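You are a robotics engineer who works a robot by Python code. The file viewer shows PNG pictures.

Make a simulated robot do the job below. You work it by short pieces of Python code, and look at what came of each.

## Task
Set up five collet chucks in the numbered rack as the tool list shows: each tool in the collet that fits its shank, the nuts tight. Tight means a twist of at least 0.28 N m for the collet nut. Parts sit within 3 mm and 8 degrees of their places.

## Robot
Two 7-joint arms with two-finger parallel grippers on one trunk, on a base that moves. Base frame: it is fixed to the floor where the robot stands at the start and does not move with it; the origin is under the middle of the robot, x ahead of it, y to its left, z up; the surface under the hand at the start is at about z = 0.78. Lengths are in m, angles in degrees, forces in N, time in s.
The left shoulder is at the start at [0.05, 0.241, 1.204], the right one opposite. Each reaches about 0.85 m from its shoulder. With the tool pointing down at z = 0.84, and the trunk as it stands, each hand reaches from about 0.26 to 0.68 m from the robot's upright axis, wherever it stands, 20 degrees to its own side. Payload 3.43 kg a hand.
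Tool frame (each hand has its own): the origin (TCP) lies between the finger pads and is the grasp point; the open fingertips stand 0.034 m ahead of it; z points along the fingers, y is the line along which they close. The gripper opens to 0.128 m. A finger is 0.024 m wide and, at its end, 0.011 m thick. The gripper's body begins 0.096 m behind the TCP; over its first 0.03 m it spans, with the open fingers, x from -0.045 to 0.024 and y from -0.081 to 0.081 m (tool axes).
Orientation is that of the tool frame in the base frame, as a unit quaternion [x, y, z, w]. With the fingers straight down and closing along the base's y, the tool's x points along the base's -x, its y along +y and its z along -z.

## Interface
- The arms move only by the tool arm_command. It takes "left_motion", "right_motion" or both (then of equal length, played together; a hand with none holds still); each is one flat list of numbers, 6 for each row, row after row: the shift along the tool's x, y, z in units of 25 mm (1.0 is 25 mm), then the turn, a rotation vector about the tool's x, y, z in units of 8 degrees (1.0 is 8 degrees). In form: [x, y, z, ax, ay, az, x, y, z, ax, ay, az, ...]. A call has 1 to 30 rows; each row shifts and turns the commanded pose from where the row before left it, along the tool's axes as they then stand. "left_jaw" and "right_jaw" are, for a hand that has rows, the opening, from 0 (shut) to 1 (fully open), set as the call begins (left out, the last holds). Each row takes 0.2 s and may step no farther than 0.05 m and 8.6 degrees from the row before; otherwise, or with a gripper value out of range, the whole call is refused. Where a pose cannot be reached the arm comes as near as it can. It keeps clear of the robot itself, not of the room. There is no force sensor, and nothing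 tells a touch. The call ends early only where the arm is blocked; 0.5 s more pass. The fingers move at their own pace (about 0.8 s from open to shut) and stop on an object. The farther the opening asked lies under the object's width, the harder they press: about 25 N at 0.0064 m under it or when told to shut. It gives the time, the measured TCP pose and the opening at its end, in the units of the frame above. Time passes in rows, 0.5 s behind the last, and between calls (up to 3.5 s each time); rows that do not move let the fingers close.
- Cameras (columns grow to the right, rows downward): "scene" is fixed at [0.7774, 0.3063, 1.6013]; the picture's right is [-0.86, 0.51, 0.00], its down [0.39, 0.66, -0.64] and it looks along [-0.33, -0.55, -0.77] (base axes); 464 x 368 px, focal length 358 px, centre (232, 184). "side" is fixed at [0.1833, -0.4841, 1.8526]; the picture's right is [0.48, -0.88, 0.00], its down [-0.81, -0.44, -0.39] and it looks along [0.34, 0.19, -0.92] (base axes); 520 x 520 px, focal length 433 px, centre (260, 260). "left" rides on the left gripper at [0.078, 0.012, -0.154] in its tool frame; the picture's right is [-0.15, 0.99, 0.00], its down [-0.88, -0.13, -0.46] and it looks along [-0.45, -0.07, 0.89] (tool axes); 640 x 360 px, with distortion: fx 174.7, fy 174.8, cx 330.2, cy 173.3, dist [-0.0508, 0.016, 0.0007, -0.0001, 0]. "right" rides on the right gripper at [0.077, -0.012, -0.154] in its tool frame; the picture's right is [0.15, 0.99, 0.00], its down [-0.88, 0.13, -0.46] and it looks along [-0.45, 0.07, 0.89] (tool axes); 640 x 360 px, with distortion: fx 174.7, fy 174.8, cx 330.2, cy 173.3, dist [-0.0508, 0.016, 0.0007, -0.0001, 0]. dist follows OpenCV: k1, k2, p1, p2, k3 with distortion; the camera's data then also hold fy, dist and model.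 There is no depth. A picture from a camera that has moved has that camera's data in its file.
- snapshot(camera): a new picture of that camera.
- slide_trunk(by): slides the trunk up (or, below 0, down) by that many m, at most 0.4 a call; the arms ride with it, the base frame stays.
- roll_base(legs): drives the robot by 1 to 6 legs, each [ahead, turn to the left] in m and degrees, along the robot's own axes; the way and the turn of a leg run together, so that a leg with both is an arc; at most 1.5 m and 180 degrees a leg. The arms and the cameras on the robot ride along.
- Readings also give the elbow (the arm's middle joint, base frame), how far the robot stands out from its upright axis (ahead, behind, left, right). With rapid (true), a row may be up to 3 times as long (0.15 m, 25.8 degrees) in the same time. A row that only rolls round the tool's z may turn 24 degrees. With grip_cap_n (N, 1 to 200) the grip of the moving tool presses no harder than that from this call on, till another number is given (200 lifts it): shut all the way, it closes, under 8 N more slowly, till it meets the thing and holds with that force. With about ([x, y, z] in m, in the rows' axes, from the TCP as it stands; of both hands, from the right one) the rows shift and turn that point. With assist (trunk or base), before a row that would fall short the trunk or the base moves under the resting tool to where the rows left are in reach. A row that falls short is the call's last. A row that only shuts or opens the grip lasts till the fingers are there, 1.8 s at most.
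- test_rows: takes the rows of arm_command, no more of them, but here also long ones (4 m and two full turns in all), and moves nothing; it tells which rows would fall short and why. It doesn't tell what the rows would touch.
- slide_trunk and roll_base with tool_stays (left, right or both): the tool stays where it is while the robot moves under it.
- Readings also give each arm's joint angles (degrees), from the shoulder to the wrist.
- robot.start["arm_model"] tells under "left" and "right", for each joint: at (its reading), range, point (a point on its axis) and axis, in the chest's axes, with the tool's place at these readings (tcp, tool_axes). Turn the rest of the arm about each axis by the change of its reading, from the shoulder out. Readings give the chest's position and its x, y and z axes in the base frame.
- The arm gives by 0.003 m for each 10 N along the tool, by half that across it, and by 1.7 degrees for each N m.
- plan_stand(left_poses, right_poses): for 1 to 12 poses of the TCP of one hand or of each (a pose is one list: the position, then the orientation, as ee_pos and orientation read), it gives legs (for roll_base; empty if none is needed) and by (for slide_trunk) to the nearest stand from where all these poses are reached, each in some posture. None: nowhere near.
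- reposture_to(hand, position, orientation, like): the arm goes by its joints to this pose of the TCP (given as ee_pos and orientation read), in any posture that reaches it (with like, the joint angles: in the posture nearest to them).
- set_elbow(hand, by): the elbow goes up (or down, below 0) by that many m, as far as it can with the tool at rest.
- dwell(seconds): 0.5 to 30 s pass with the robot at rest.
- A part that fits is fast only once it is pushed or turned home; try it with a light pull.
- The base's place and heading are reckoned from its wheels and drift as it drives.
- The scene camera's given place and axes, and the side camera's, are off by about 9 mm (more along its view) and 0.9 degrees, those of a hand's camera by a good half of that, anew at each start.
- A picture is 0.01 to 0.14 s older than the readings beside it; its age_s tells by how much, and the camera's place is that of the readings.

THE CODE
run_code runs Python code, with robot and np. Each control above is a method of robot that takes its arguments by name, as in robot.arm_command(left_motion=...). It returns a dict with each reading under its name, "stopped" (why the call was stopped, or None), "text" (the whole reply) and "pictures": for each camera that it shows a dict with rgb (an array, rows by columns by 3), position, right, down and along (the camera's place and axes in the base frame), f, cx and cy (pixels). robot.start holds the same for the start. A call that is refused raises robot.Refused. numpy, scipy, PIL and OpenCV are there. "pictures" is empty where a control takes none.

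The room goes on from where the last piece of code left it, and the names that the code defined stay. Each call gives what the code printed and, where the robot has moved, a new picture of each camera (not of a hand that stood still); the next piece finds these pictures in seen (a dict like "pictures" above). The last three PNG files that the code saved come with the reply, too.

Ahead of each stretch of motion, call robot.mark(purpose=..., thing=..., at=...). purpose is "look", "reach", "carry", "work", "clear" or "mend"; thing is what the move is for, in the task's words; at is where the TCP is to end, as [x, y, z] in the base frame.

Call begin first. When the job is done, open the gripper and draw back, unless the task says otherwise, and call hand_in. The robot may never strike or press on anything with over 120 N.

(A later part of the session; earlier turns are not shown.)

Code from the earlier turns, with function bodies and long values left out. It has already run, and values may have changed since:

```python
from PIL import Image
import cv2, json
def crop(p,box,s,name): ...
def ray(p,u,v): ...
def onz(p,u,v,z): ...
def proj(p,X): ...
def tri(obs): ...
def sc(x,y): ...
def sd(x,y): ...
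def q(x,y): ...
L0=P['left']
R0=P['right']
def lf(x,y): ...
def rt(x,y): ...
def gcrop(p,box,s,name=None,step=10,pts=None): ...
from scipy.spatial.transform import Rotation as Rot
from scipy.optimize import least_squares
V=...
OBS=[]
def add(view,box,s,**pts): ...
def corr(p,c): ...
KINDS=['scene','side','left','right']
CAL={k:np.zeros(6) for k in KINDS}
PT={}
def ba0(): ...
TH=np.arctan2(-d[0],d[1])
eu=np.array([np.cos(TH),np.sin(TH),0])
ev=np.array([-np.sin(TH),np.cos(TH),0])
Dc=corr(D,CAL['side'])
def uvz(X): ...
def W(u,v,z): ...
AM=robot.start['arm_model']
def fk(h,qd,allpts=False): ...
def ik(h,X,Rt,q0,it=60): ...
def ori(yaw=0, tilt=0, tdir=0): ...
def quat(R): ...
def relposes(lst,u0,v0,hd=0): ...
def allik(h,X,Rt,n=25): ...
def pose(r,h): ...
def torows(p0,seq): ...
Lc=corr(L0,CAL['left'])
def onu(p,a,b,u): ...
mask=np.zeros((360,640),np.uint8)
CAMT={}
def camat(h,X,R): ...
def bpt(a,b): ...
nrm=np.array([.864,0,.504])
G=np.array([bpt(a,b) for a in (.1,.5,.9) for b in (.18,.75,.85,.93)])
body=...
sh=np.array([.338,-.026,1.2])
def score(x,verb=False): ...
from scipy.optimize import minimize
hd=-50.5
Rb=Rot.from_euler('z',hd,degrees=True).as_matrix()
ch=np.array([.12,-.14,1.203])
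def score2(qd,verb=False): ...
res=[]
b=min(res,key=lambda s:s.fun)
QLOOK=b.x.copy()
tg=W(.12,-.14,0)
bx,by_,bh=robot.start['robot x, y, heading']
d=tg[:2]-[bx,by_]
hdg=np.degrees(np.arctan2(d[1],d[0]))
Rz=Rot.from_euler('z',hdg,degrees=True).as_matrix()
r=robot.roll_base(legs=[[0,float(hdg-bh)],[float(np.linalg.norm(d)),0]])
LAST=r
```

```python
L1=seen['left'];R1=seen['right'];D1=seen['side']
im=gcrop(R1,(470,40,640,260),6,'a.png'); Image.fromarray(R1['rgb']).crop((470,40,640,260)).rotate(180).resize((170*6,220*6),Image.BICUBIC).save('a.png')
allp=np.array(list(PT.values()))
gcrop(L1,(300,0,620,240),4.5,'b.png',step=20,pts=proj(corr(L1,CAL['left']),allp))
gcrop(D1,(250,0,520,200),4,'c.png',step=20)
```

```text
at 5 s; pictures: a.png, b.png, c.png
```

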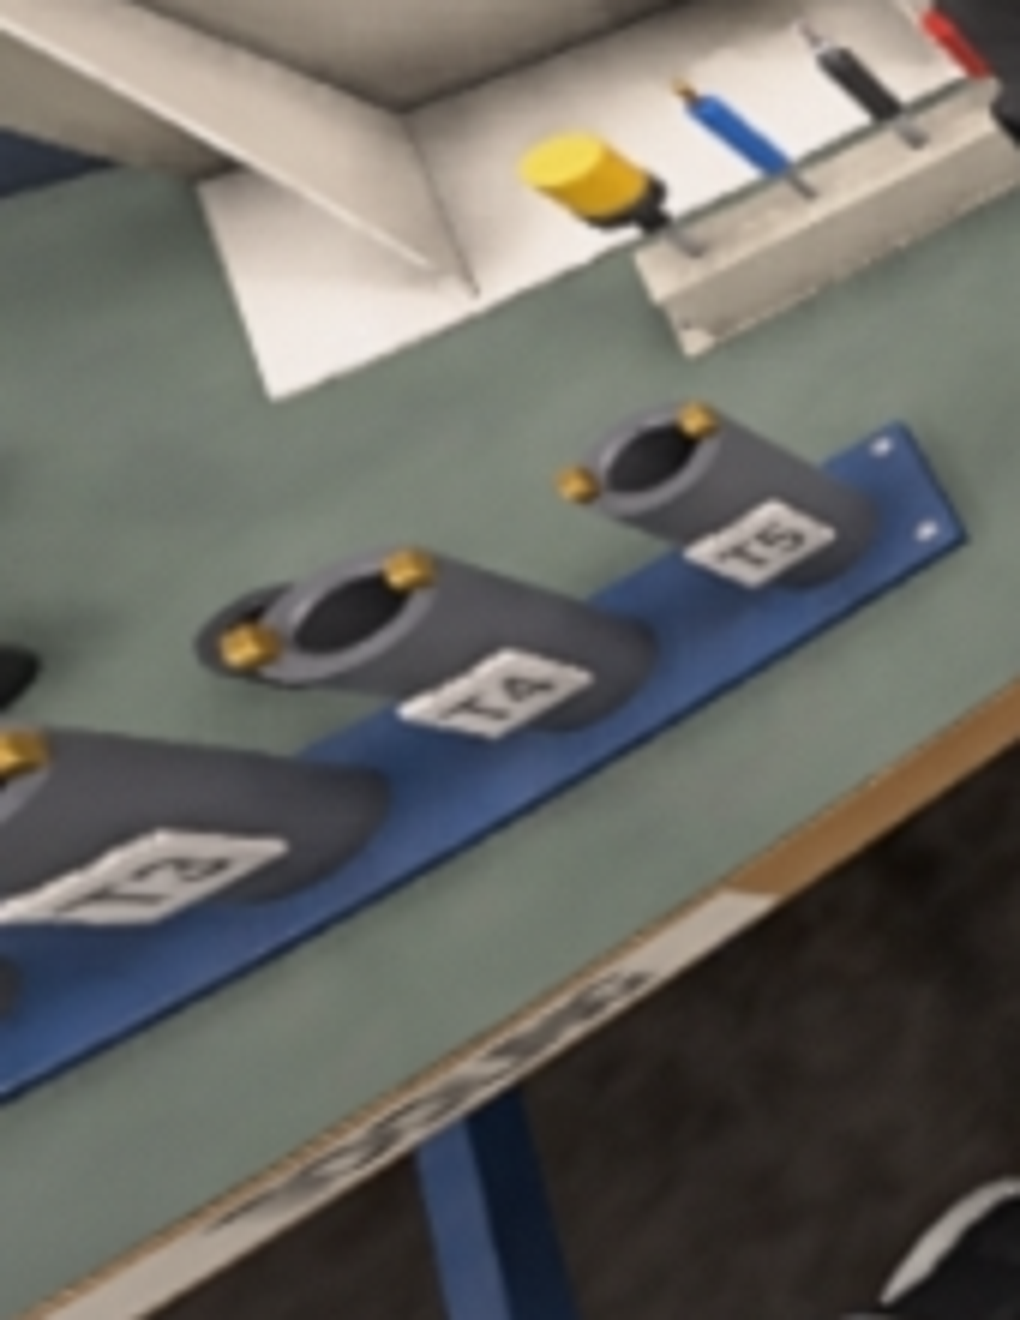

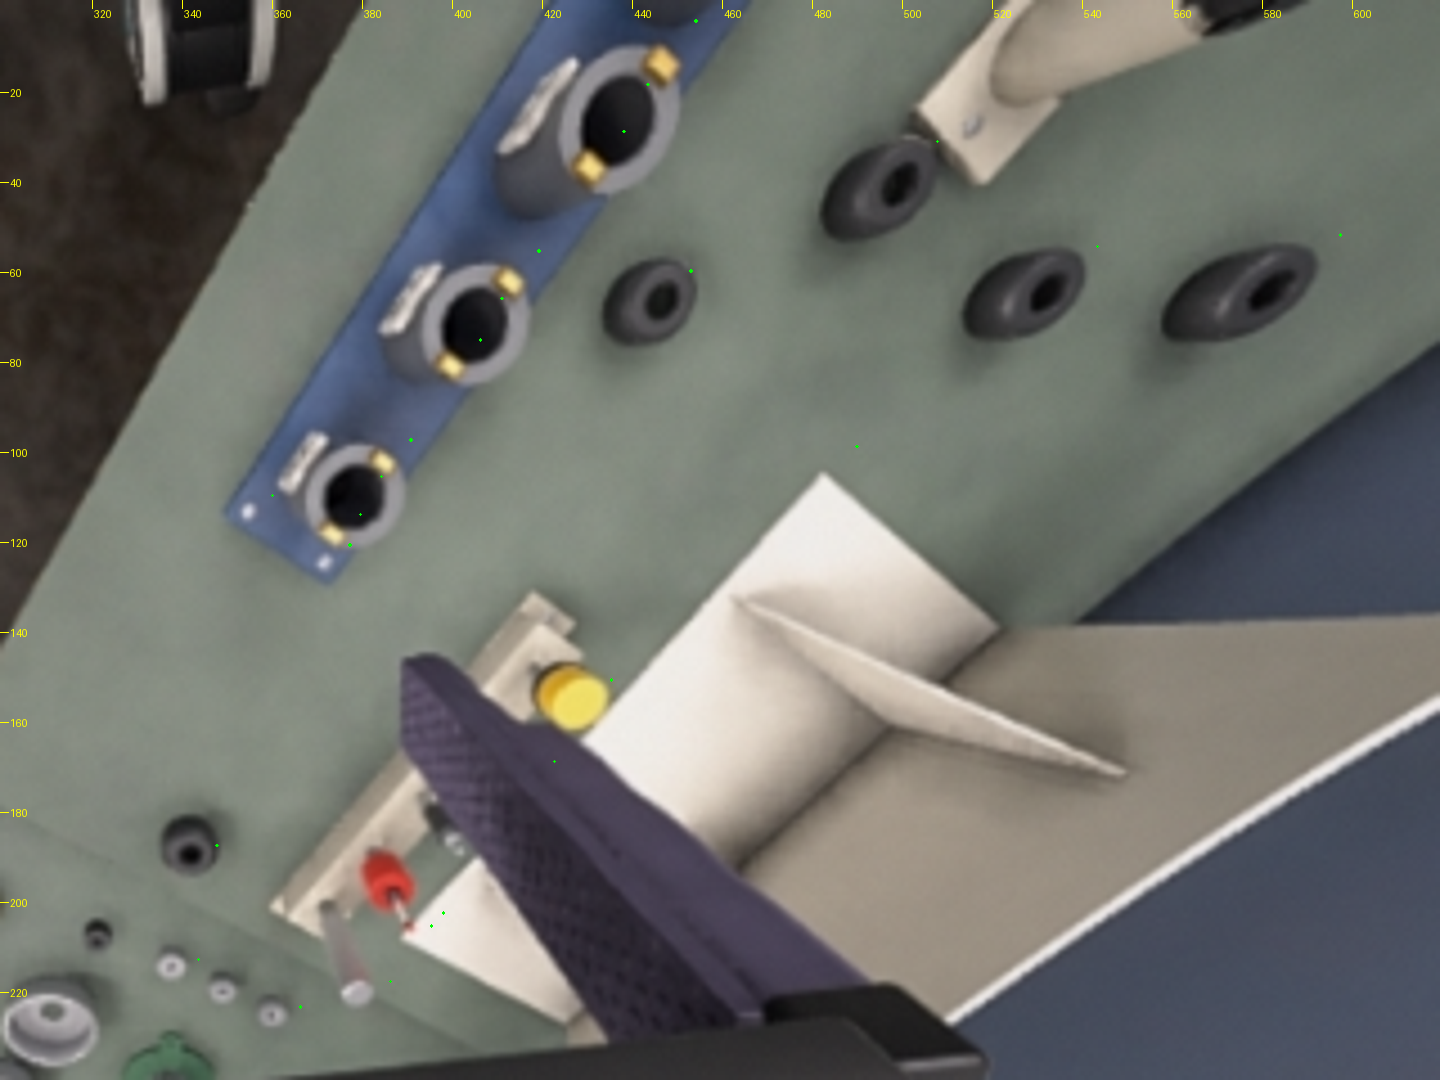

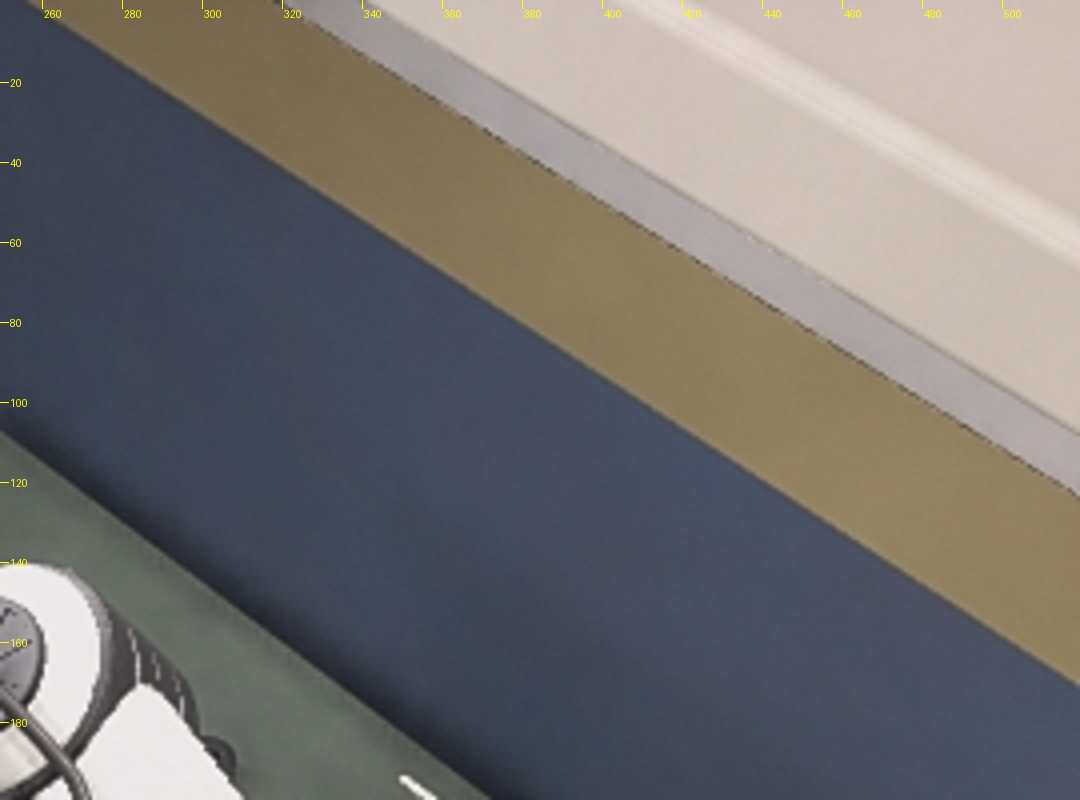

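```python
from scipy.sparse import lil_matrix
V['L1']=dict(p=L1,k='left',ep=1);V['R1']=dict(p=R1,k='right',ep=1)
add('L1',(300,0),4.5,r3=(618,119),r4=(474,323),r5=(354,497),y3L=(660,64),y3R=(589,168),y4L=(508,281),y4R=(450,366),y5L=(382,462),y5R=(331,534),sRF=(248,511),sRB=(324,562),nD=(661,299),nC=(899,185),nB=(1047,292),nA=(1269,289),nE=(190,854),tY=(578,704),tR=(408,926),tS=(357,991),b1=(823,472),b2=(402,936),w1=(171,966),w3=(272,1014))
def flip(**k): return {n:(1020-x,1320-y) for n,(x,y) in k.items()}
add('R1',(470,40),6,**flip(sRF=(926,530),sRB=(881,445),r5=(648,457),r4=(347,612),y5R=(695,416),y5L=(573,482),y4R=(405,566),y4L=(245,643),tY=(563,161),tB=(680,86),b1=(272,401)))
EP={0:np.zeros(6)}; VC={}
def epT(e):
    return Rot.from_rotvec(e[3:]).as_matrix(),e[:3]
PIV=W(.5,-.2,.85)
def wcam(p,k,ep,cal=None,e=None,vc=None):
    c=corr(p,(CAL[k] if cal is None else cal)+(0 if vc is None else vc))
    if ep>0:
        Re,te=epT(EP[ep] if e is None else e)
        c['position']=Re@(c['position']-PIV)+PIV+te
        for a in ('right','down','along'): c[a]=Re@c[a]
    return c
def vcam(v): return wcam(V[v]['p'],V[v]['k'],V[v]['ep'],vc=VC.get(v))
def ba(thr=0.7,show=None):
    names=sorted({o[1] for o in OBS}); names=[n for n in names if sum(o[1]==n for o in OBS)>1]
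    eps=sorted({V[v]['ep'] for v in V if V[v]['ep']>0}); hv=[v for v in V if V[v]['ep']>=0]
    for e in eps: EP.setdefault(e,np.zeros(6))
    X0=[PT[n] if n in PT else tri([(vcam(o[0]),o[2],o[3]) for o in OBS if o[1]==n])[0] for n in names]
    oe=24; ov=oe+6*len(eps); op=ov+6*len(hv)
    per={v:[o for o in OBS if o[0]==v and o[1] in names] for v in V}; per={v:o for v,o in per.items() if o}
    idx={v:np.array([names.index(o[1]) for o in oo]) for v,oo in per.items()}; uv={v:np.array([o[2:4] for o in oo]) for v,oo in per.items()}
    sg={v:np.array([o[4] if len(o)>4 else .3 for o in oo])[:,None] for v,oo in per.items()}
    sig=np.r_[np.tile([.005,.005,.008,.009,.009,.009],2),np.tile([.003,.003,.004,.005,.005,.005],2),np.tile([.05,.05,.0005,.001,.001,.05],len(eps)),np.tile([.0004]*3+[.001]*3,len(hv))]
    x0=np.r_[np.concatenate([CAL[k] for k in KINDS]),np.ravel([EP[e] for e in eps]),np.ravel([VC.get(v,np.zeros(6)) for v in hv]),np.ravel(X0)]
    def cols(v):
        k=6*KINDS.index(V[v]['k']); e=V[v]['ep']
        return slice(k,k+6),(slice(oe+6*eps.index(e),oe+6*eps.index(e)+6) if e>0 else None),(slice(ov+6*hv.index(v),ov+6*hv.index(v)+6) if e>=0 else None)
    def rv(x,v):
        a,b_,c=cols(v); cam=wcam(V[v]['p'],V[v]['k'],V[v]['ep'],x[a],None if b_ is None else x[b_],None if c is None else x[c])
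        return proj(cam,x[op:].reshape(-1,3)[idx[v]])-uv[v]
    x=x0.copy()
    for it in range(12):
        H=np.zeros((len(x),len(x)));g=np.zeros(len(x))
        for v in per:
            r0=rv(x,v); w=1/sg[v]/np.sqrt(np.maximum(1,np.linalg.norm(r0/sg[v],axis=1,keepdims=True)/2)); J=np.zeros((r0.size,len(x)))
            a,b_,c=cols(v)
            for s in (a,b_):
                if s is None: continue
                for j in range(s.start,s.stop):
                    y=x.copy();y[j]+=1e-6;J[:,j]=((rv(y,v)-r0)*w).ravel()/1e-6
            if c is not None: J[:,c]=J[:,a]
            for j in range(3):
                y=x.copy();y[op+j::3]+=1e-6;dd=(rv(y,v)-r0)*w/1e-6
                for i,n in enumerate(idx[v]): J[2*i:2*i+2,op+3*n+j]=dd[i]
            H+=J.T@J;g+=J.T@(r0*w).ravel()
        H[np.arange(op),np.arange(op)]+=1/sig**2; g[:op]+=x[:op]/sig**2
        dx=-np.linalg.solve(H+1e-3*np.eye(len(x)),g); x+=dx
        if np.abs(dx).max()<2e-6: break
    sd=np.sqrt(np.diag(np.linalg.inv(H+1e-3*np.eye(len(x)))))
    for v in per:
        e=rv(x,v)
        if show is None or v in show: print(v,'rms %.2f'%e.std(),[(o[1],np.round(a,1).tolist()) for o,a in zip(per[v],e) if np.abs(a).max()>thr])
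    for i,k in enumerate(KINDS):
        CAL[k]=x[6*i:6*i+6]; print(k,(CAL[k][:3]*1000).round(1),np.degrees(CAL[k][3:]).round(2),'+-',(sd[6*i:6*i+3]*1000).round(1))
    for i,e in enumerate(eps): EP[e]=x[oe+6*i:oe+6*i+6]; print('ep',e,(EP[e][:3]*1000).round(1),np.degrees(EP[e][3:]).round(2))
    for i,v in enumerate(hv): VC[v]=x[ov+6*i:ov+6*i+6]
    for n,X in zip(names,x[op:].reshape(-1,3)): PT[n]=X
ba()
for n in ('c1','c5','r1','r5','nA','nE','kw','sLF','sRB','b1','b2','tS'): print(n,uvz(PT[n]))
```

```text
S rms 0.17 [('b2', [-1.0, -0.1])]
D rms 0.18 [('corner', [-0.6, 0.7])]
L0 rms 0.29 [('tS', [0.3, 0.9]), ('tY', [-1.0, 1.0])]
R0 rms 0.18 []
L1 rms 0.13 []
R1 rms 0.15 []
scene [ 0.  -1.2 -7.8] [0.29 0.45 0.29] +- [3.  3.  4.5]
side [ 4.9 -0.3  5.2] [ 0.29 -0.4  -0.06] +- [3.  2.9 4.7]
left [ 0.5 -4.3  7.9] [-0.13  0.19 -0.3 ] +- [2.2 2.  2.5]
right [ 0.2  2.8 -8.3] [ 0.09 -0.09  0.43] +- [2.2 2.2 2.5]
ep 1 [ 6.2 14.4 -0.1] [-0.   -0.01  1.21]
c1 [0.6788 0.2465 0.9057]
c5 [ 0.6789 -0.0252  0.9075]
r1 [0.4987 0.0003 0.8593]
r5 [ 0.4989 -0.3786  0.8606]
nA [ 0.869  -0.0322  0.8033]
nE [ 0.5701 -0.6373  0.8041]
kw [0.4397 0.202  0.8147]
sLF [0.4682 0.0389 0.7867]
sRB [ 0.529  -0.4178  0.7877]
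b1 [ 0.7643 -0.2059  0.7807]
b2 [ 0.7724 -0.6247  0.7802]
tS [ 0.6784 -0.6174  0.907 ]
at 5 s; pictures: none, as the robot has not moved
```

```python
EPOCH=1
RT=np.stack([eu,ev,[0,0,1]],1)
def toB(X,R,ep=None):
    Re,te=epT(EP[EPOCH if ep is None else ep]); return RT.T@(Re@(np.array(X)-PIV)+PIV+te),RT.T@Re@R
def frB(X,R):
    Re,te=epT(EP[EPOCH]); return Re.T@(RT@np.array(X)-PIV-te)+PIV,Re.T@RT@R
def chest(r): return toB(r['chest position'],np.array(r['chest axes']).T)
ch,Rb=chest(LAST); print(ch,np.degrees(np.arctan2(Rb[1,0],Rb[0,0])))
body=np.array([[x,y,z] for x in (-.045,.024) for y in (-.1,.1) for z in (-.096,-.16)]+[[x,y,z] for x in (-.012,.012) for y in (-.05,.05) for z in (.034,-.03)]+[[.1,0,-.16],[0,0,-.236]])
lim=np.r_[np.full(len(body)-2,.92),.91,.865]
def score2(qd,verb=False):
    x,r,pts,_=fk('left',qd,True); X=Rb@x+ch; R=Rb@r; c=camat('left',X,R)
    rg=np.array(AM['left']['range']); lo=rg[:,0]+10; lo[3]=35
    pen=(np.maximum(0,lo-qd)+np.maximum(0,qd-rg[:,1]+12)).sum()*.1
    B=X+body@R.T; dd=(B-bpt(0,0))@nrm; top=np.hypot(B[:,0]-.807,B[:,2]-1.04)
    cl=np.where((B-bpt(0,0))@np.array([.504,0,-.864])>0,dd,top)
    pen+=np.maximum(0,.05-cl).sum()*100+np.maximum(0,B[:,0]-lim).sum()*100+np.maximum(0,1.085-B[:,2]).sum()*100
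    if ((G-c['position'])@c['along']).min()<0.02: return 50+pen
    uv=proj(c,G); e1=proj(c,G+[0,.001,0])-uv; e2=proj(c,G+[.000504,0,-.000864])-uv
    sv=np.array([np.linalg.svd(np.stack([a,b]))[1][1] for a,b in zip(e1,e2)])
    pen+=(np.maximum(0,15-uv[:,1])+np.maximum(0,25-uv[:,0])+np.maximum(0,uv[:,0]-620)+np.maximum(0,uv[:,1]-(258-(uv[:,0]-165)*.12)+15)).sum()*.02
    if verb: print(np.c_[uv,1/sv].round(1),'cam',c['position'],'tcp',X,'\n',R,cl.min(),pen,Rb@pts[3]+ch); return X,R
    return -np.log(sv).mean()+pen
q0=QLOOK
for i in range(3):
    s=minimize(score2,q0,method='Nelder-Mead',options=dict(maxiter=1500,initial_simplex=q0+np.vstack([np.zeros(7),8*np.eye(7)]))); q0=s.x; print(s.fun,q0.round())
XL,RL_=score2(q0,True)
from scipy.spatial.transform import Slerp
def path(p0,wps,step=0.035,astep=7.5,roll=22):
    # straight pieces, eased at both ends of the whole path
    seq=[];X,R=p0
    for w in wps:
        X1,R1=np.array(w[0],float),w[1]; st=w[2] if len(w)>2 else step
        rv=Rot.from_matrix(R.T@R1).as_rotvec(); a=np.degrees(np.linalg.norm(rv))
        n=max(1,int(np.ceil(max(np.linalg.norm(X1-X)/st,a/astep)-1e-6)))
        for i in range(1,n+1): seq.append((X+(X1-X)*i/n,R@Rot.from_rotvec(rv*i/n).as_matrix()))
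        X,R=X1,R1
    return seq
CMD={h:toB(*pose(LAST,h)) for h in ('left','right')}
seq=path(CMD['left'],[(XL,RL_)]); print(len(seq),CMD['left'][0])
Bs=np.array([X+body@R.T for X,R in seq]); print(Bs[:,:,0].max(),Bs[:,:,2].min())
print(robot.test_rows(left_motion=torows(CMD['left'],seq))['text'])
```

```text
[ 0.1135 -0.1349  1.2045] -50.43129434768098
0.7625348412942663 [107.  44. -96.  35. -33. 103.  -4.]
0.7612198491391341 [107.  44. -96.  35. -33. 103.  -4.]
0.7610300802916695 [107.  44. -96.  35. -33. 103.  -4.]
[[201.8  15.    2.2]
 [119.   21.2   2.4]
 [105.4  21.7   2.4]
 [ 94.6  21.9   2.4]
 [174.5 120.4   1.9]
 [ 91.2 115.8   2.3]
 [ 77.3 114.9   2.3]
 [ 66.3 114.    2.3]
 [144.6 245.4   1.7]
 [ 53.6 224.9   1.9]
 [ 37.8 222.1   1.9]
 [ 25.  220.    2. ]] cam [ 0.8557 -0.3503  1.3171] tcp [ 0.7261 -0.37    1.2048] 
 [[ 0.5782 -0.5698 -0.584 ]
 [-0.7986 -0.2485 -0.5481]
 [ 0.1672  0.7833 -0.5987]] 0.1255628646643721 0.0 [ 0.6307 -0.0654  1.2733]
23 [ 0.4145 -0.4577  1.1481]
0.8904079582495887 1.11568508188358
every row is in reach
at 5 s; pictures: scene, side
```

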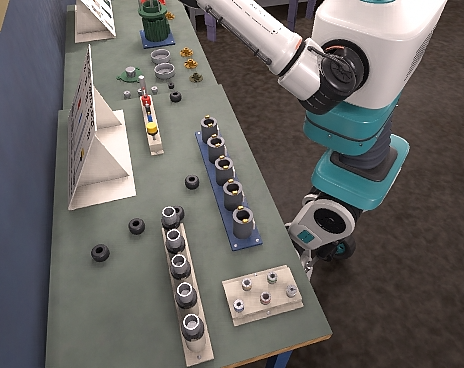

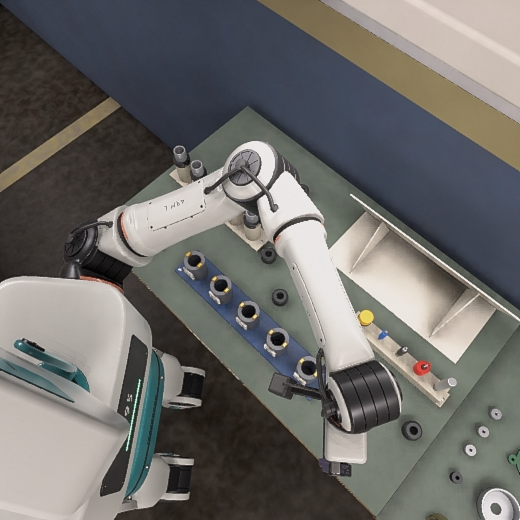

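```python
def meas(h,r=None): return toB(*pose(r or LAST,h))
def report(h):
    X,R=meas(h); Xc,Rc_=CMD[h]
    print(h,'at',X,'err mm',((X-Xc)*1000).round(1),'rot',np.degrees(Rot.from_matrix(R@Rc_.T).as_rotvec()).round(2),'gap',LAST[h+'_finger_gap'],'q',LAST[h+'_joint angles'],'t',LAST['time_s'],'stopped',LAST['stopped'])
def run(h,seq,gap=None,test=True,quiet=False,**kw):
    global LAST
    assert len(seq)<=30,len(seq)
    rows=torows(CMD[h],seq)
    if test:
        t=robot.test_rows(**{h+'_motion':rows})
        if 'every row is in reach' not in t['text']: raise RuntimeError(t['text'])
    a={h+'_motion':rows}
    if gap is not None: a[h+'_jaw']=float(np.clip(gap/0.128,0,1))
    LAST=robot.arm_command(**a,**kw); CMD[h]=seq[-1]
    if not quiet: report(h)
    if LAST['stopped']: print(LAST['text']); raise RuntimeError('stopped')
    return LAST
def mark(purpose,thing,X): robot.mark(purpose=purpose,thing=thing,at=[round(float(a),4) for a in frB(X,np.eye(3))[0]])
mark('look','tool list',XL)
r=run('left',seq,gap=0.052)
print(r['text']); print(r['pictures'].keys())
L2=robot.snapshot(camera='left')['pictures']['left']
def unwarp(c,name):
    a,b=np.meshgrid(np.linspace(-.05,1.05,1400),np.linspace(-.05,1.05,980))
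    Xb=np.stack([0.807+0.15*b,-0.635+0.427*a,1.04-0.257*b],-1).reshape(-1,3)@RT.T
    uv=proj(c,Xb).reshape(980,1400,2).astype(np.float32)
    Image.fromarray(cv2.remap(c['rgb'],uv[...,0],uv[...,1],cv2.INTER_LANCZOS4)).save(name)
unwarp(wcam(L2,'left',1),'a.png')
```

```text
left at [ 0.7259 -0.3704  1.2048] err mm [-0.2 -0.4  0. ] rot [0.15 0.09 0.08] gap 0.052 q [113.5, 43.2, -114.1, 35.4, -20.0, 100.8, -8.1] t 9.7 stopped None
time_s: 9.7
left_ee_pos: [0.5905, -0.5675, 1.2048]
left_orientation: [0.708, -0.546, -0.195, 0.403]
left_finger_gap: 0.052
left_joint angles: [113.5, 43.2, -114.1, 35.4, -20.0, 100.8, -8.1]
left_elbow: [0.5834, -0.2455, 1.2932]
right_ee_pos: [-0.0924, -0.6501, 1.0344]
right_orientation: [0.553, 0.833, 0.0, 0.001]
right_finger_gap: 0.1279
right_joint angles: [-20.0, 131.2, 13.4, 117.7, 121.4, -64.0, 32.7]
right_elbow: [-0.309, -0.4809, 1.3928]
left joints allow a turn about the tool's z of: [170.0, -190.0]
trunk travel left (down, up): [-0.375, 0.026]
robot x, y, heading: [0.0652, -0.17, -67.0]
stands out: [0.66, 0.28, 0.56, 0.546]
chest position: [0.0708, -0.1673, 1.2051]
chest axes: [[0.3905, -0.9206, -0.0002], [0.9206, 0.3905, 0.0001], [0.0, -0.0002, 1.0]]
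dict_keys([])
at 10 s; pictures: scene, left, side, a.png
```

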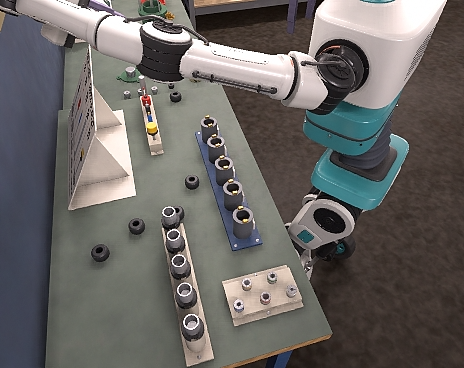

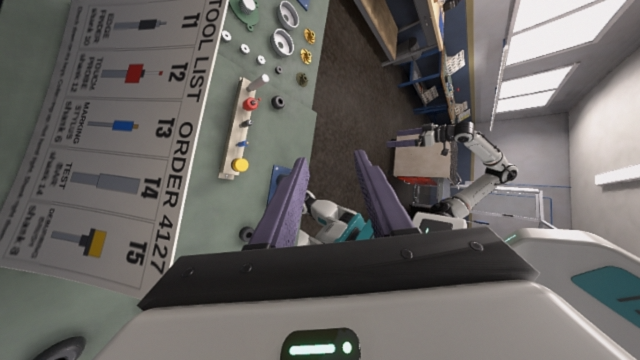

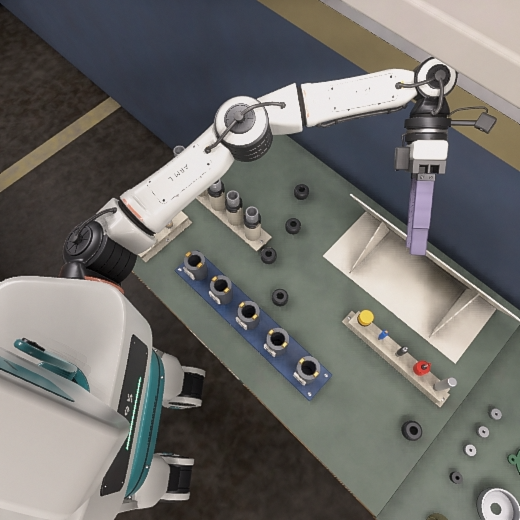

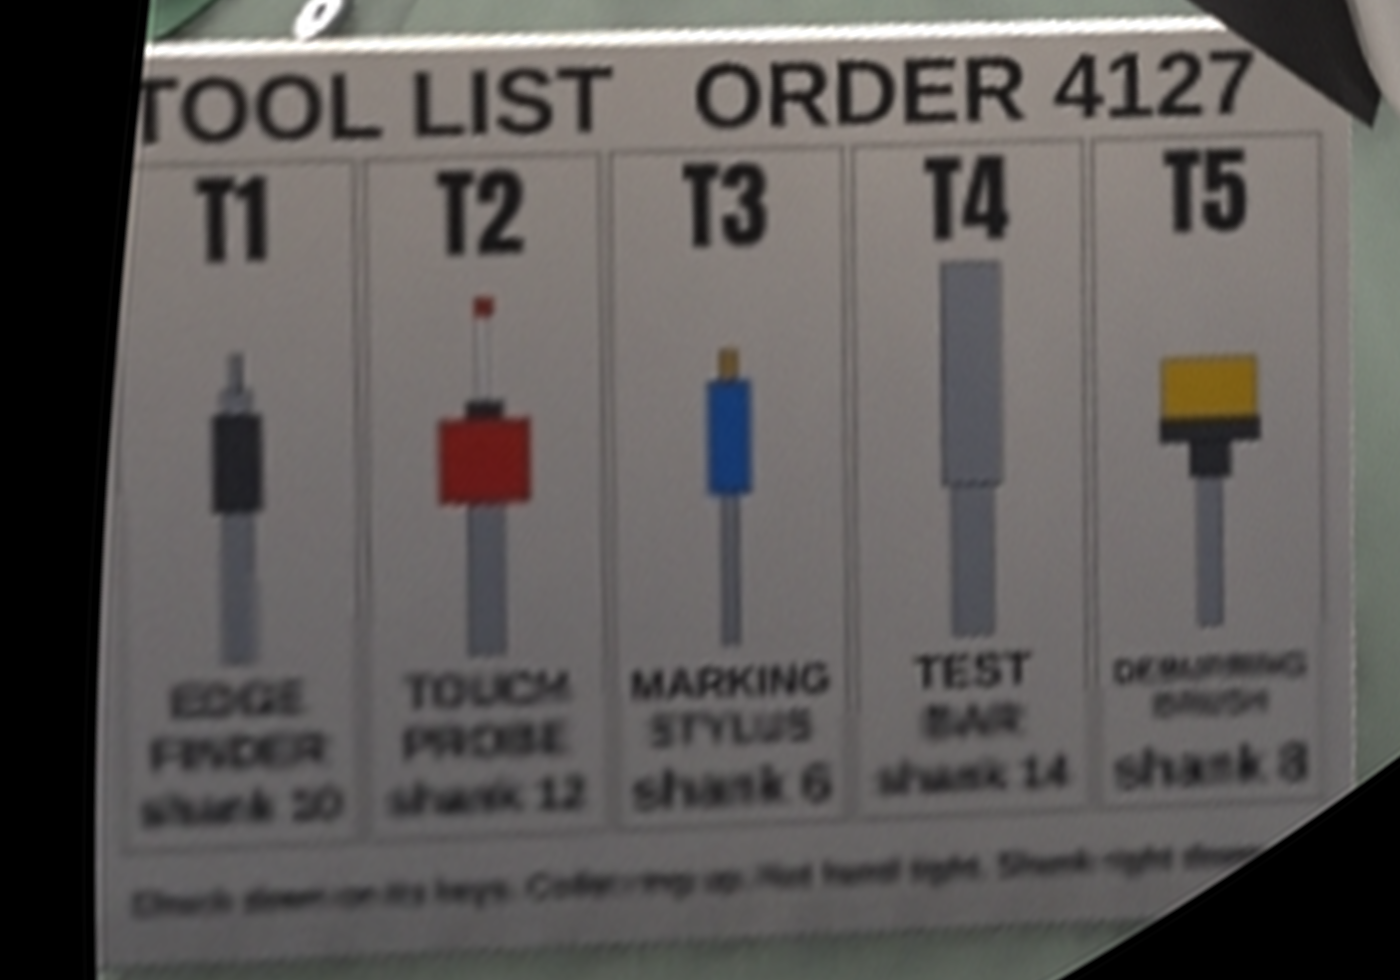

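```python
V['L2']=dict(p=L2,k='left',ep=1)
gcrop(L2,(200,10,340,250),6,'a.png',pts=proj(vcam('L2'),np.array(list(PT.values()))))
turn=29.0
ax=np.r_[ch[:2],0]; Rm=Rot.from_euler('z',-turn,degrees=True).as_matrix()
Xh=np.array([.65,-.01,1.03]); Xt=Rm@(Xh-ax)+ax; Rt=Rm@ori(90)
print(Xt)
mid=(np.array([.67,-.33,1.15]),CMD['left'][1]@Rot.from_rotvec(Rot.from_matrix(CMD['left'][1].T@Rt).as_rotvec()*.6).as_matrix())
seq=path(CMD['left'],[mid,(Xt,Rt)]); print(len(seq))
Bs=np.array([X+body@R.T for X,R in seq]); print(Bs[:,:,0].max(),Bs[Bs[:,:,0]>.74][:,2].min())
print(robot.test_rows(left_motion=torows(CMD['left'],seq))['text'])
```

```text
[ 0.6433 -0.2858  1.03  ]
12
0.8872116801474697 1.126
every row is in reach
at 10 s; pictures: scene, side, a.png
```

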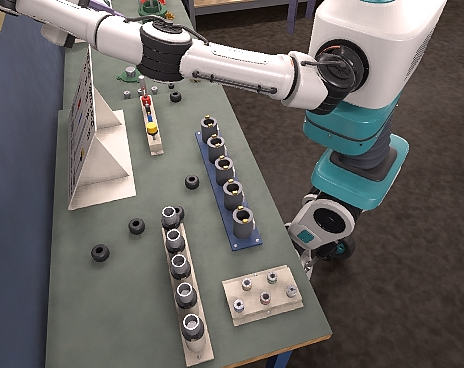

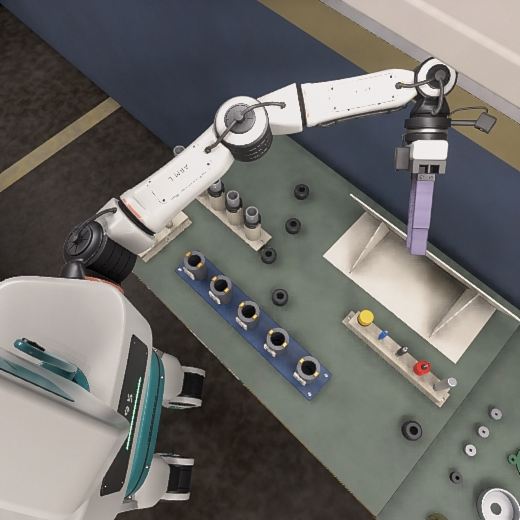

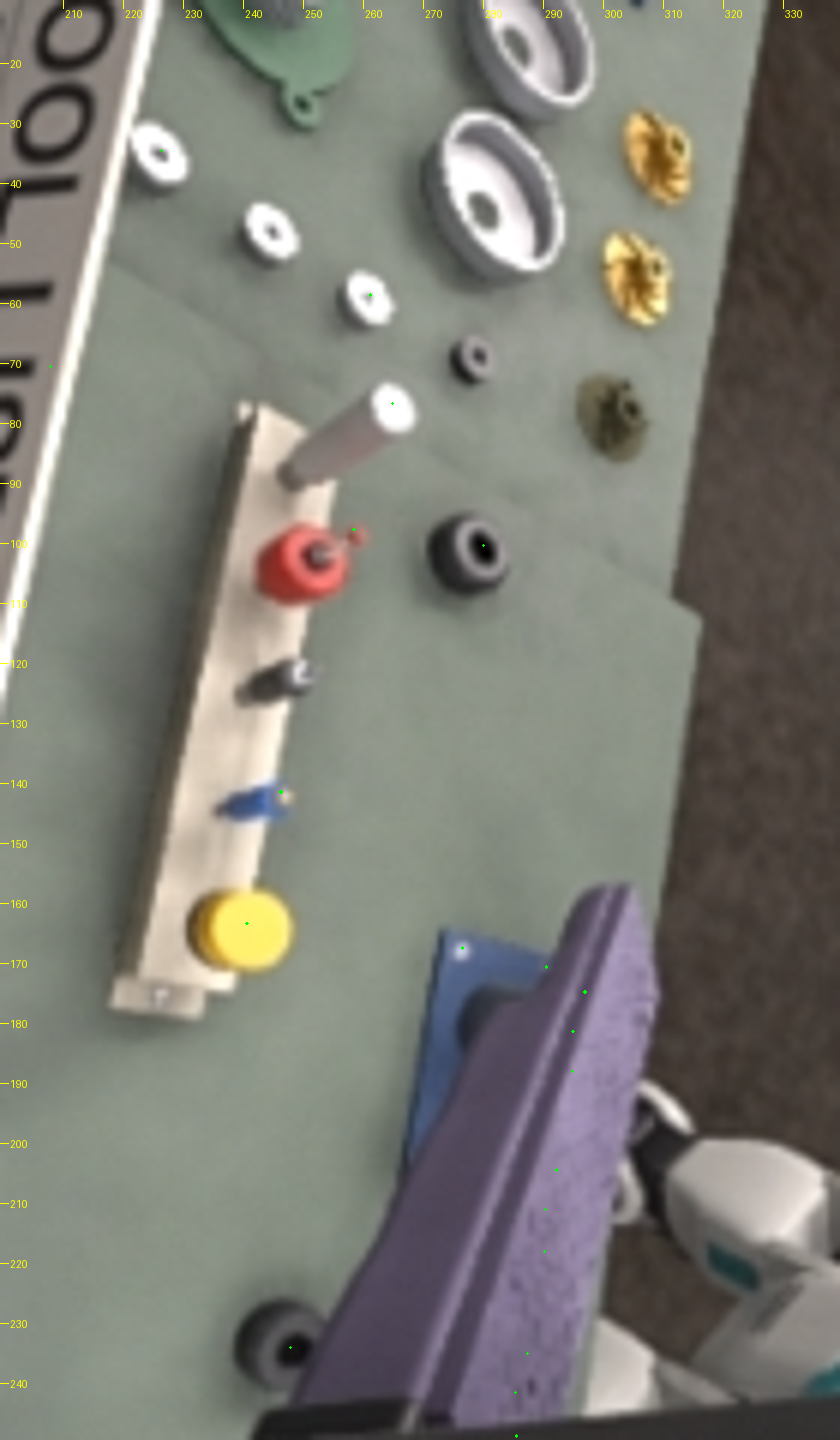

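```python
add('L2',(200,10),6,w3=(160,154),w1=(369,298),tS=(393,407),tR=(356,536),nE=(483,546),tB=(284,797),tY=(249,929),sRB=(461,950),nD=(292,1349))
def snap(h): return robot.snapshot(camera=h)['pictures'][h]
mark('reach','collet chuck',Xh)
run('left',seq)
L3=snap('left'); V['L3']=dict(p=L3,k='left',ep=1)
LAST=robot.roll_base(legs=[[0,turn]]); print(LAST['text'])
L4=snap('left'); R4=snap('right'); V['L4']=dict(p=L4,k='left',ep=2); V['R4']=dict(p=R4,k='right',ep=2); EP[2]=EP[1].copy(); EPOCH=2
allp=np.array(list(PT.values()))
gcrop(L3,(0,0,640,260),2.4,'a.png',step=20,pts=proj(vcam('L3'),allp))
gcrop(L4,(0,0,640,260),2.4,'b.png',step=20,pts=proj(vcam('L4'),allp))
```

```text
left at [ 0.6439 -0.287   1.0297] err mm [ 0.6 -1.2 -0.3] rot [ 0.31 -0.21 -0.11] gap 0.052 q [125.3, 55.1, -125.0, 101.9, -72.0, 81.8, -29.2] t 12.6 stopped None
time_s: 14.7
left_ee_pos: [0.6211, -0.195, 1.0301]
left_orientation: [-0.602, 0.798, 0.003, 0.001]
left_finger_gap: 0.052
left_joint angles: [125.2, 55.1, -124.9, 101.8, -71.9, 81.9, -29.2]
left_elbow: [0.5348, 0.0878, 1.3047]
right_ee_pos: [0.1667, -0.6663, 1.0356]
right_orientation: [0.323, 0.947, 0.0, 0.0]
right_finger_gap: 0.1279
right_joint angles: [-20.0, 131.2, 13.4, 117.7, 121.5, -64.0, 32.7]
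right_elbow: [-0.1057, -0.6276, 1.3932]
trunk travel left (down, up): [-0.375, 0.026]
robot x, y, heading: [0.0747, -0.1684, -37.2]
stands out: [0.524, 0.28, 0.559, 0.545]
chest position: [0.0708, -0.1665, 1.2047]
chest axes: [[0.7933, -0.6089, 0.0], [0.6089, 0.7933, -0.0002], [0.0001, 0.0002, 1.0]]
at 15 s; pictures: scene, right, left, side, a.png, b.png
```

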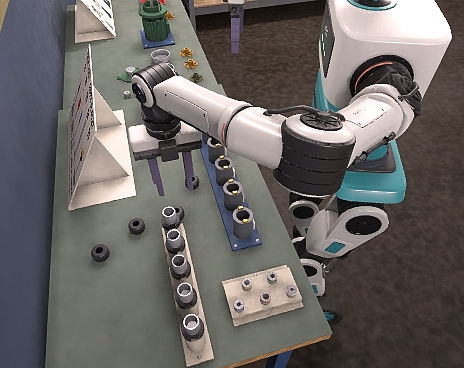

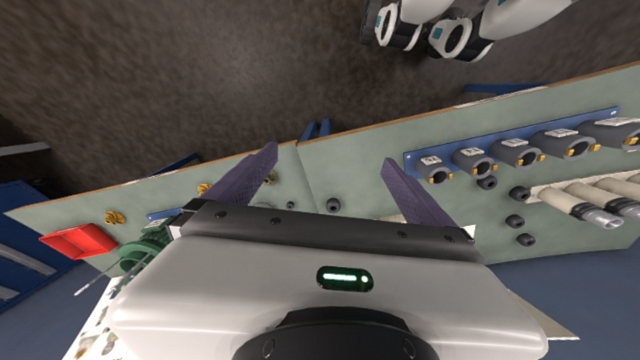

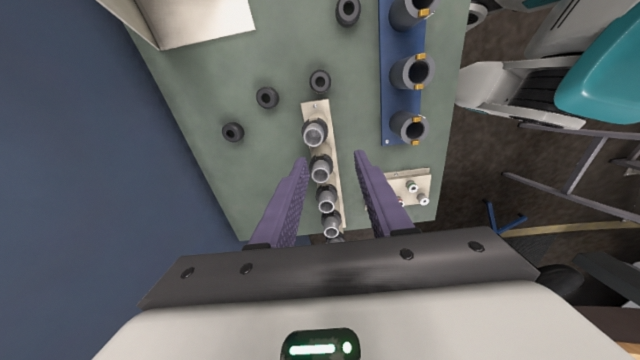

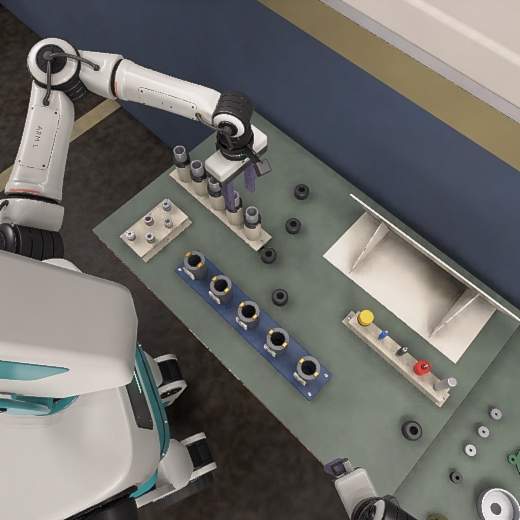

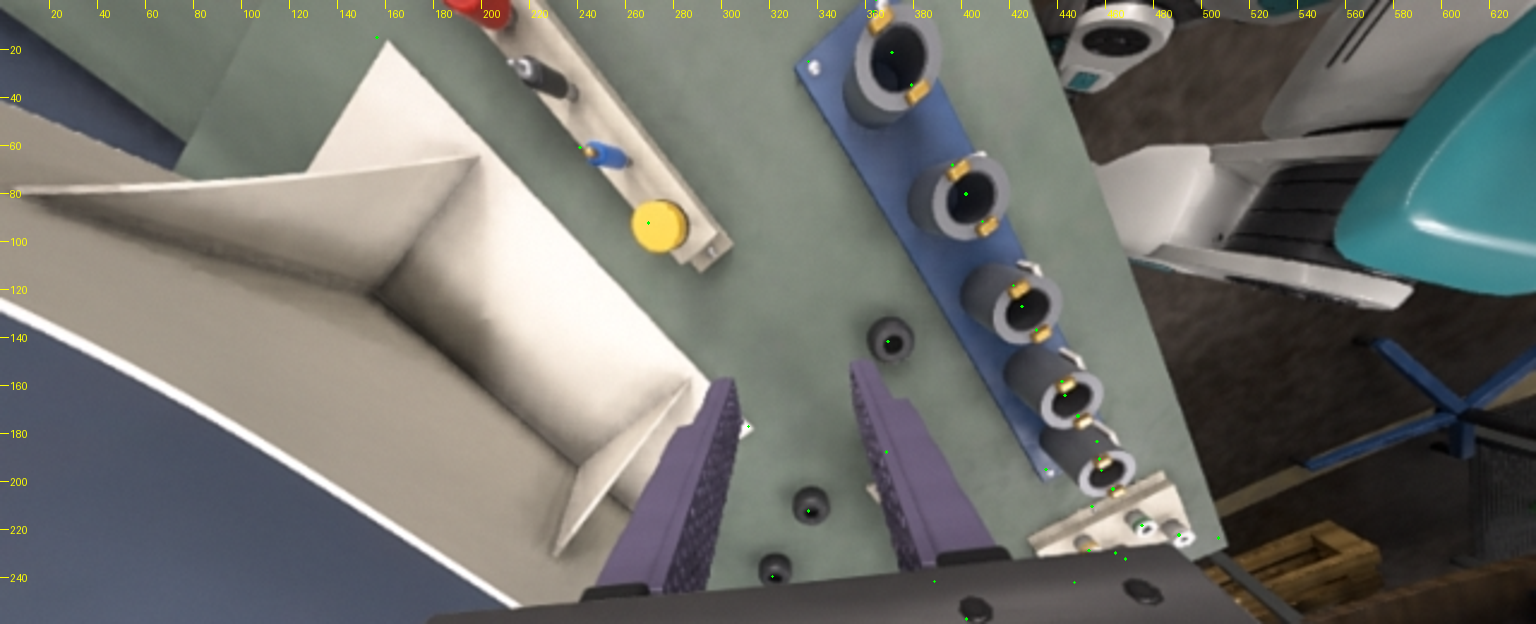

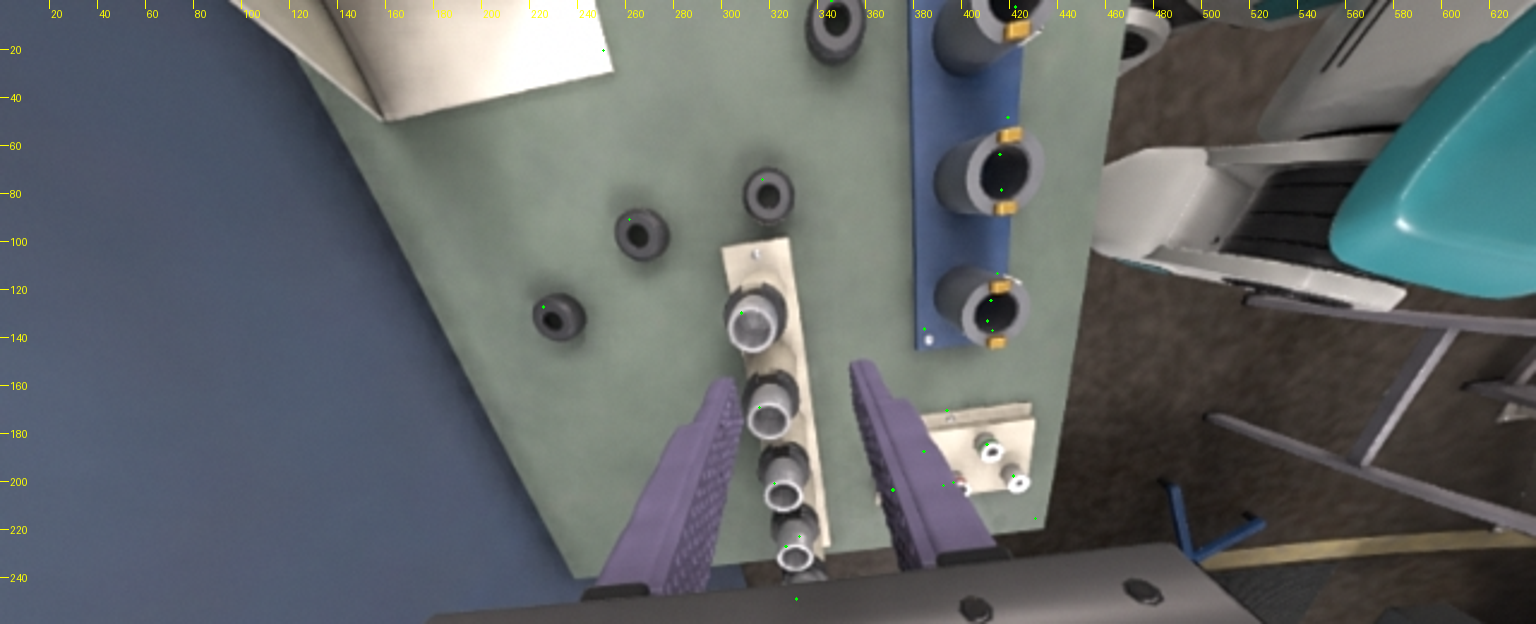

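```python
add('L3',(0,0),2.4,sRB=(814,67),sLB=(1050,472),r5=(897,59),r4=(971,197),r3=(1027,308),r2=(1072,400),r1=(1107,474),nD=(892,344),nB=(812,512),nA=(775,577),tY=(658,226),tB=(589,152),b2=(388,41),b1=(753,428),kg=(1146,528),kw=(1184,538),y5L=(918,92),y4R=(958,171),y4L=(988,227),y3R=(1019,289),y3L=(1040,334),y5R=(879,20))
add('L4',(0,0),2.4,sLB=(929,340),r1=(997,312),r2=(1005,172),nD=(837,18),nC=(768,195),nB=(638,235),nA=(553,320),c5=(752,328),c4=(769,417),c3=(784,495),c2=(795,557),kg=(992,452),kw=(1019,483),b1=(612,71),y2R=(1010,135),y2L=(1004,208),y1R=(1000,287),y1L=(996,342),y3L=(1017,30),tsR=(951,418))
ba()
from scipy.ndimage import map_coordinates, gaussian_filter1d
def gray(c):
    return c['rgb'].astype(float).mean(2)
def fitc(c,X,r,mode,srch=.003,n=72,arc=None,img=None,it=2,fixr=False):
    # horizontal circle about X (world); mode +1 brighter outside, -1 darker outside, 0 bright ridge
    g=gray(c) if img is None else img; X=np.array(X,float)
    an=np.linspace(0,2*np.pi,n,endpoint=False) if arc is None else np.radians(np.linspace(*arc,n))+TH
    dirs=np.stack([np.cos(an),np.sin(an),0*an],1); r0=r
    for k in range(it):
        s=np.linspace(-srch*1.5,srch*1.5,61)
        uv=proj(c,(X+dirs[:,None]*(r+s)[None,:,None]).reshape(-1,3))
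        ok=((uv[:,0]>1)&(uv[:,1]>1)&(uv[:,0]<g.shape[1]-2)&(uv[:,1]<g.shape[0]-2)).reshape(n,-1).all(1)
        I=map_coordinates(g,[uv[:,1],uv[:,0]],order=3,mode='nearest').reshape(n,-1)
        Gd=gaussian_filter1d(I,1.5,axis=1) if mode==0 else mode*gaussian_filter1d(I,1.5,axis=1,order=1)
        j=Gd[:,10:51].argmax(1)+10; ii=np.arange(n)
        a,b,cc=Gd[ii,j-1],Gd[ii,j],Gd[ii,j+1]; off=np.clip(.5*(a-cc)/np.minimum(a-2*b+cc,-1e-9),-1,1)
        rr=r+s[j]+off*(s[1]-s[0]); ok&=(j>10)&(j<50)
        if ok.sum()<8: return None
        Pn=(X+dirs*rr[:,None])[ok]
        f=lambda x: np.linalg.norm(Pn[:,:2]-x[:2],axis=1)-(r0 if fixr else x[2])
        so=least_squares(f,[X[0],X[1],r],loss='cauchy',f_scale=.0003,x_scale=.001)
        X[:2]=so.x[:2]; r=so.x[2]; e=f(so.x)
    return dict(X=X,r=r,q=(np.abs(e)<.0006).sum()/n,uv=proj(c,X)[0],pts=proj(c,Pn))
SPEC={**{f'r{i}':(.0165,1) for i in range(1,6)},**{f'c{i}':(.0145,0) for i in range(1,6)},**{'n'+a:(.009,1) for a in 'ABCDE'},'kw':(.003,1),'kb':(.004,1),'kg':(.005,1),'ko':(.006,1),'kr':(.007,1)}
for v in V:
    c=vcam(v); out=[]
    for o in [o for o in OBS if o[0]==v and o[1] in SPEC]:
        n=o[1]; f=fitc(c,onz(c,o[2],o[3],PT[n][2]),*SPEC[n])
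        if f: out.append('%s r%.1f q%.2f d(%.1f,%.1f)'%(n,f['r']*1000,f['q'],*(f['uv']-o[2:4])))
    print(v,out)
```

```text
S rms 0.19 [('b2', [-0.7, -0.3])]
D rms 0.21 []
L0 rms 0.32 [('tS', [0.5, 0.9]), ('tY', [-1.0, 0.8]), ('nD', [-0.9, 0.1])]
R0 rms 0.18 []
L1 rms 0.18 []
R1 rms 0.18 []
L2 rms 0.13 []
L3 rms 0.22 []
L4 rms 0.19 []
scene [ 3.6 -3.2 -8.8] [0.21 0.21 0.11] +- [2.  1.8 1.9]
side [8.9 0.2 0.8] [ 0.23 -0.53 -0.26] +- [2.3 2.5 2.3]
left [-0.9 -5.   6.8] [-0.04  0.26 -0.52] +- [0.6 0.8 1. ]
right [-3.3  1.7 -8.8] [0.1  0.04 0.24] +- [1.4 1.5 1.1]
ep 1 [ 7.6  8.9 -0.1] [-0.04 -0.02  1.23]
ep 2 [ 5.4  4.9 -0. ] [-0.02  0.02  0.74]
S ['c5 r13.8 q0.92 d(0.1,0.2)', 'c4 r13.8 q0.90 d(-0.0,0.1)', 'c3 r13.9 q0.99 d(-0.1,0.2)', 'c2 r13.8 q1.00 d(0.1,0.0)', 'c1 r13.9 q1.00 d(0.2,-0.0)', 'kb r4.7 q0.81 d(0.2,0.1)', 'kr r7.5 q0.69 d(0.1,-0.1)', 'kw r3.5 q0.82 d(0.2,0.3)', 'ko r6.9 q0.90 d(0.0,0.1)', 'kg r5.5 q0.83 d(0.2,0.3)', 'r1 r16.9 q0.65 d(-0.1,-0.0)', 'r5 r16.4 q0.57 d(0.0,0.2)', 'r4 r16.8 q0.47 d(0.1,-0.1)', 'r3 r17.0 q0.58 d(0.1,-0.0)', 'r2 r16.9 q0.65 d(0.2,0.1)', 'nD r9.4 q0.85 d(0.1,0.2)', 'nE r8.9 q0.68 d(0.1,0.2)', 'nA r9.1 q1.00 d(-0.2,0.8)', 'nB r9.0 q0.96 d(-0.3,0.5)']
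D ['c1 r14.0 q0.94 d(0.1,0.0)', 'c2 r14.0 q0.89 d(-0.1,0.1)', 'c3 r14.1 q0.99 d(0.1,0.1)', 'c4 r14.0 q0.93 d(0.1,0.3)', 'c5 r13.9 q1.00 d(-0.0,0.5)', 'kb r4.4 q0.64 d(0.1,-0.3)', 'kr r7.2 q0.74 d(0.0,0.1)', 'kw r3.0 q0.83 d(0.1,-0.2)', 'ko r6.1 q0.82 d(0.0,0.1)', 'kg r5.0 q0.74 d(0.2,0.0)', 'r1 r16.5 q0.76 d(0.2,0.3)', 'nC r9.2 q0.89 d(0.1,0.0)', 'r5 r16.9 q0.79 d(0.1,0.1)', 'r4 r16.9 q0.67 d(-0.0,-0.0)', 'nE r9.4 q1.00 d(0.1,0.2)', 'nA r8.6 q0.69 d(-0.1,0.6)', 'nB r9.0 q0.93 d(-0.1,0.5)']
L0 ['c1 r14.6 q0.65 d(0.1,0.2)', 'c2 r14.5 q0.61 d(0.1,0.2)', 'c3 r14.4 q0.93 d(0.1,0.2)', 'c4 r14.9 q0.75 d(-0.3,-0.1)', 'kw r2.8 q1.00 d(0.1,0.3)', 'kg r5.1 q1.00 d(-0.0,0.1)', 'kr r6.6 q0.93 d(0.2,0.3)', 'ko r5.7 q0.94 d(-0.0,0.3)', 'kb r3.7 q1.00 d(0.2,0.2)', 'r1 r16.2 q0.83 d(0.3,0.2)', 'nA r7.7 q0.69 d(-0.1,0.3)', 'r2 r16.1 q0.69 d(0.2,0.3)', 'nD r8.4 q0.89 d(-0.8,0.7)']
R0 ['r5 r16.4 q0.75 d(0.0,0.8)', 'r4 r16.6 q0.79 d(-0.0,0.8)', 'r3 r16.4 q0.88 d(0.1,0.5)', 'nD r8.6 q0.94 d(0.2,0.3)', 'nC r7.7 q0.82 d(0.1,0.7)', 'nE r8.9 q0.88 d(0.1,0.7)', 'kw r2.8 q0.69 d(-0.0,0.6)', 'kg r5.1 q0.79 d(0.4,0.6)', 'kr r6.8 q0.81 d(0.0,1.1)']
L1 ['r3 r16.3 q0.85 d(-0.2,0.8)', 'r4 r16.4 q0.92 d(0.2,0.7)', 'r5 r16.5 q0.81 d(0.1,0.2)', 'nD r9.0 q0.83 d(0.3,0.6)', 'nC r9.0 q0.89 d(0.3,-0.0)', 'nB r8.6 q0.88 d(0.4,0.1)', 'nA r8.6 q0.68 d(0.7,0.3)', 'nE r8.2 q0.94 d(0.1,0.2)']
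R1 ['r5 r15.4 q0.76 d(-0.7,-0.3)', 'r4 r15.6 q0.74 d(-1.1,-0.1)']
L2 ['nE r8.9 q0.75 d(-0.0,0.4)', 'nD r8.3 q0.94 d(0.3,0.3)']
L3 ['r5 r17.3 q0.68 d(0.8,-0.1)', 'r4 r16.3 q0.81 d(-0.3,0.7)', 'r3 r16.6 q0.72 d(0.1,0.9)', 'r2 r17.1 q0.56 d(-0.0,0.3)', 'r1 r16.9 q0.64 d(0.0,0.2)', 'nD r9.1 q0.97 d(0.5,0.4)', 'nB r7.9 q0.71 d(-0.1,0.3)', 'nA r7.8 q0.76 d(0.3,0.5)', 'kg r4.8 q0.67 d(0.3,0.9)', 'kw r3.4 q0.86 d(0.1,0.6)']
L4 ['r1 r16.4 q0.65 d(-0.5,0.5)', 'r2 r16.3 q0.83 d(-0.3,0.7)', 'nD r9.4 q0.69 d(0.0,0.5)', 'nC r9.4 q0.97 d(0.3,0.7)', 'nB r9.1 q1.00 d(-0.0,0.4)', 'nA r8.9 q0.88 d(-0.1,0.7)', 'c5 r14.0 q1.00 d(-0.0,0.6)', 'c4 r14.1 q1.00 d(0.2,1.7)', 'c3 r13.9 q1.00 d(-0.1,0.4)', 'c2 r13.9 q0.97 d(0.2,0.3)', 'kg r4.7 q0.89 d(0.3,0.1)', 'kw r2.8 q1.00 d(0.3,0.0)']
R4 []
at 15 s; pictures: none, as the robot has not moved
```

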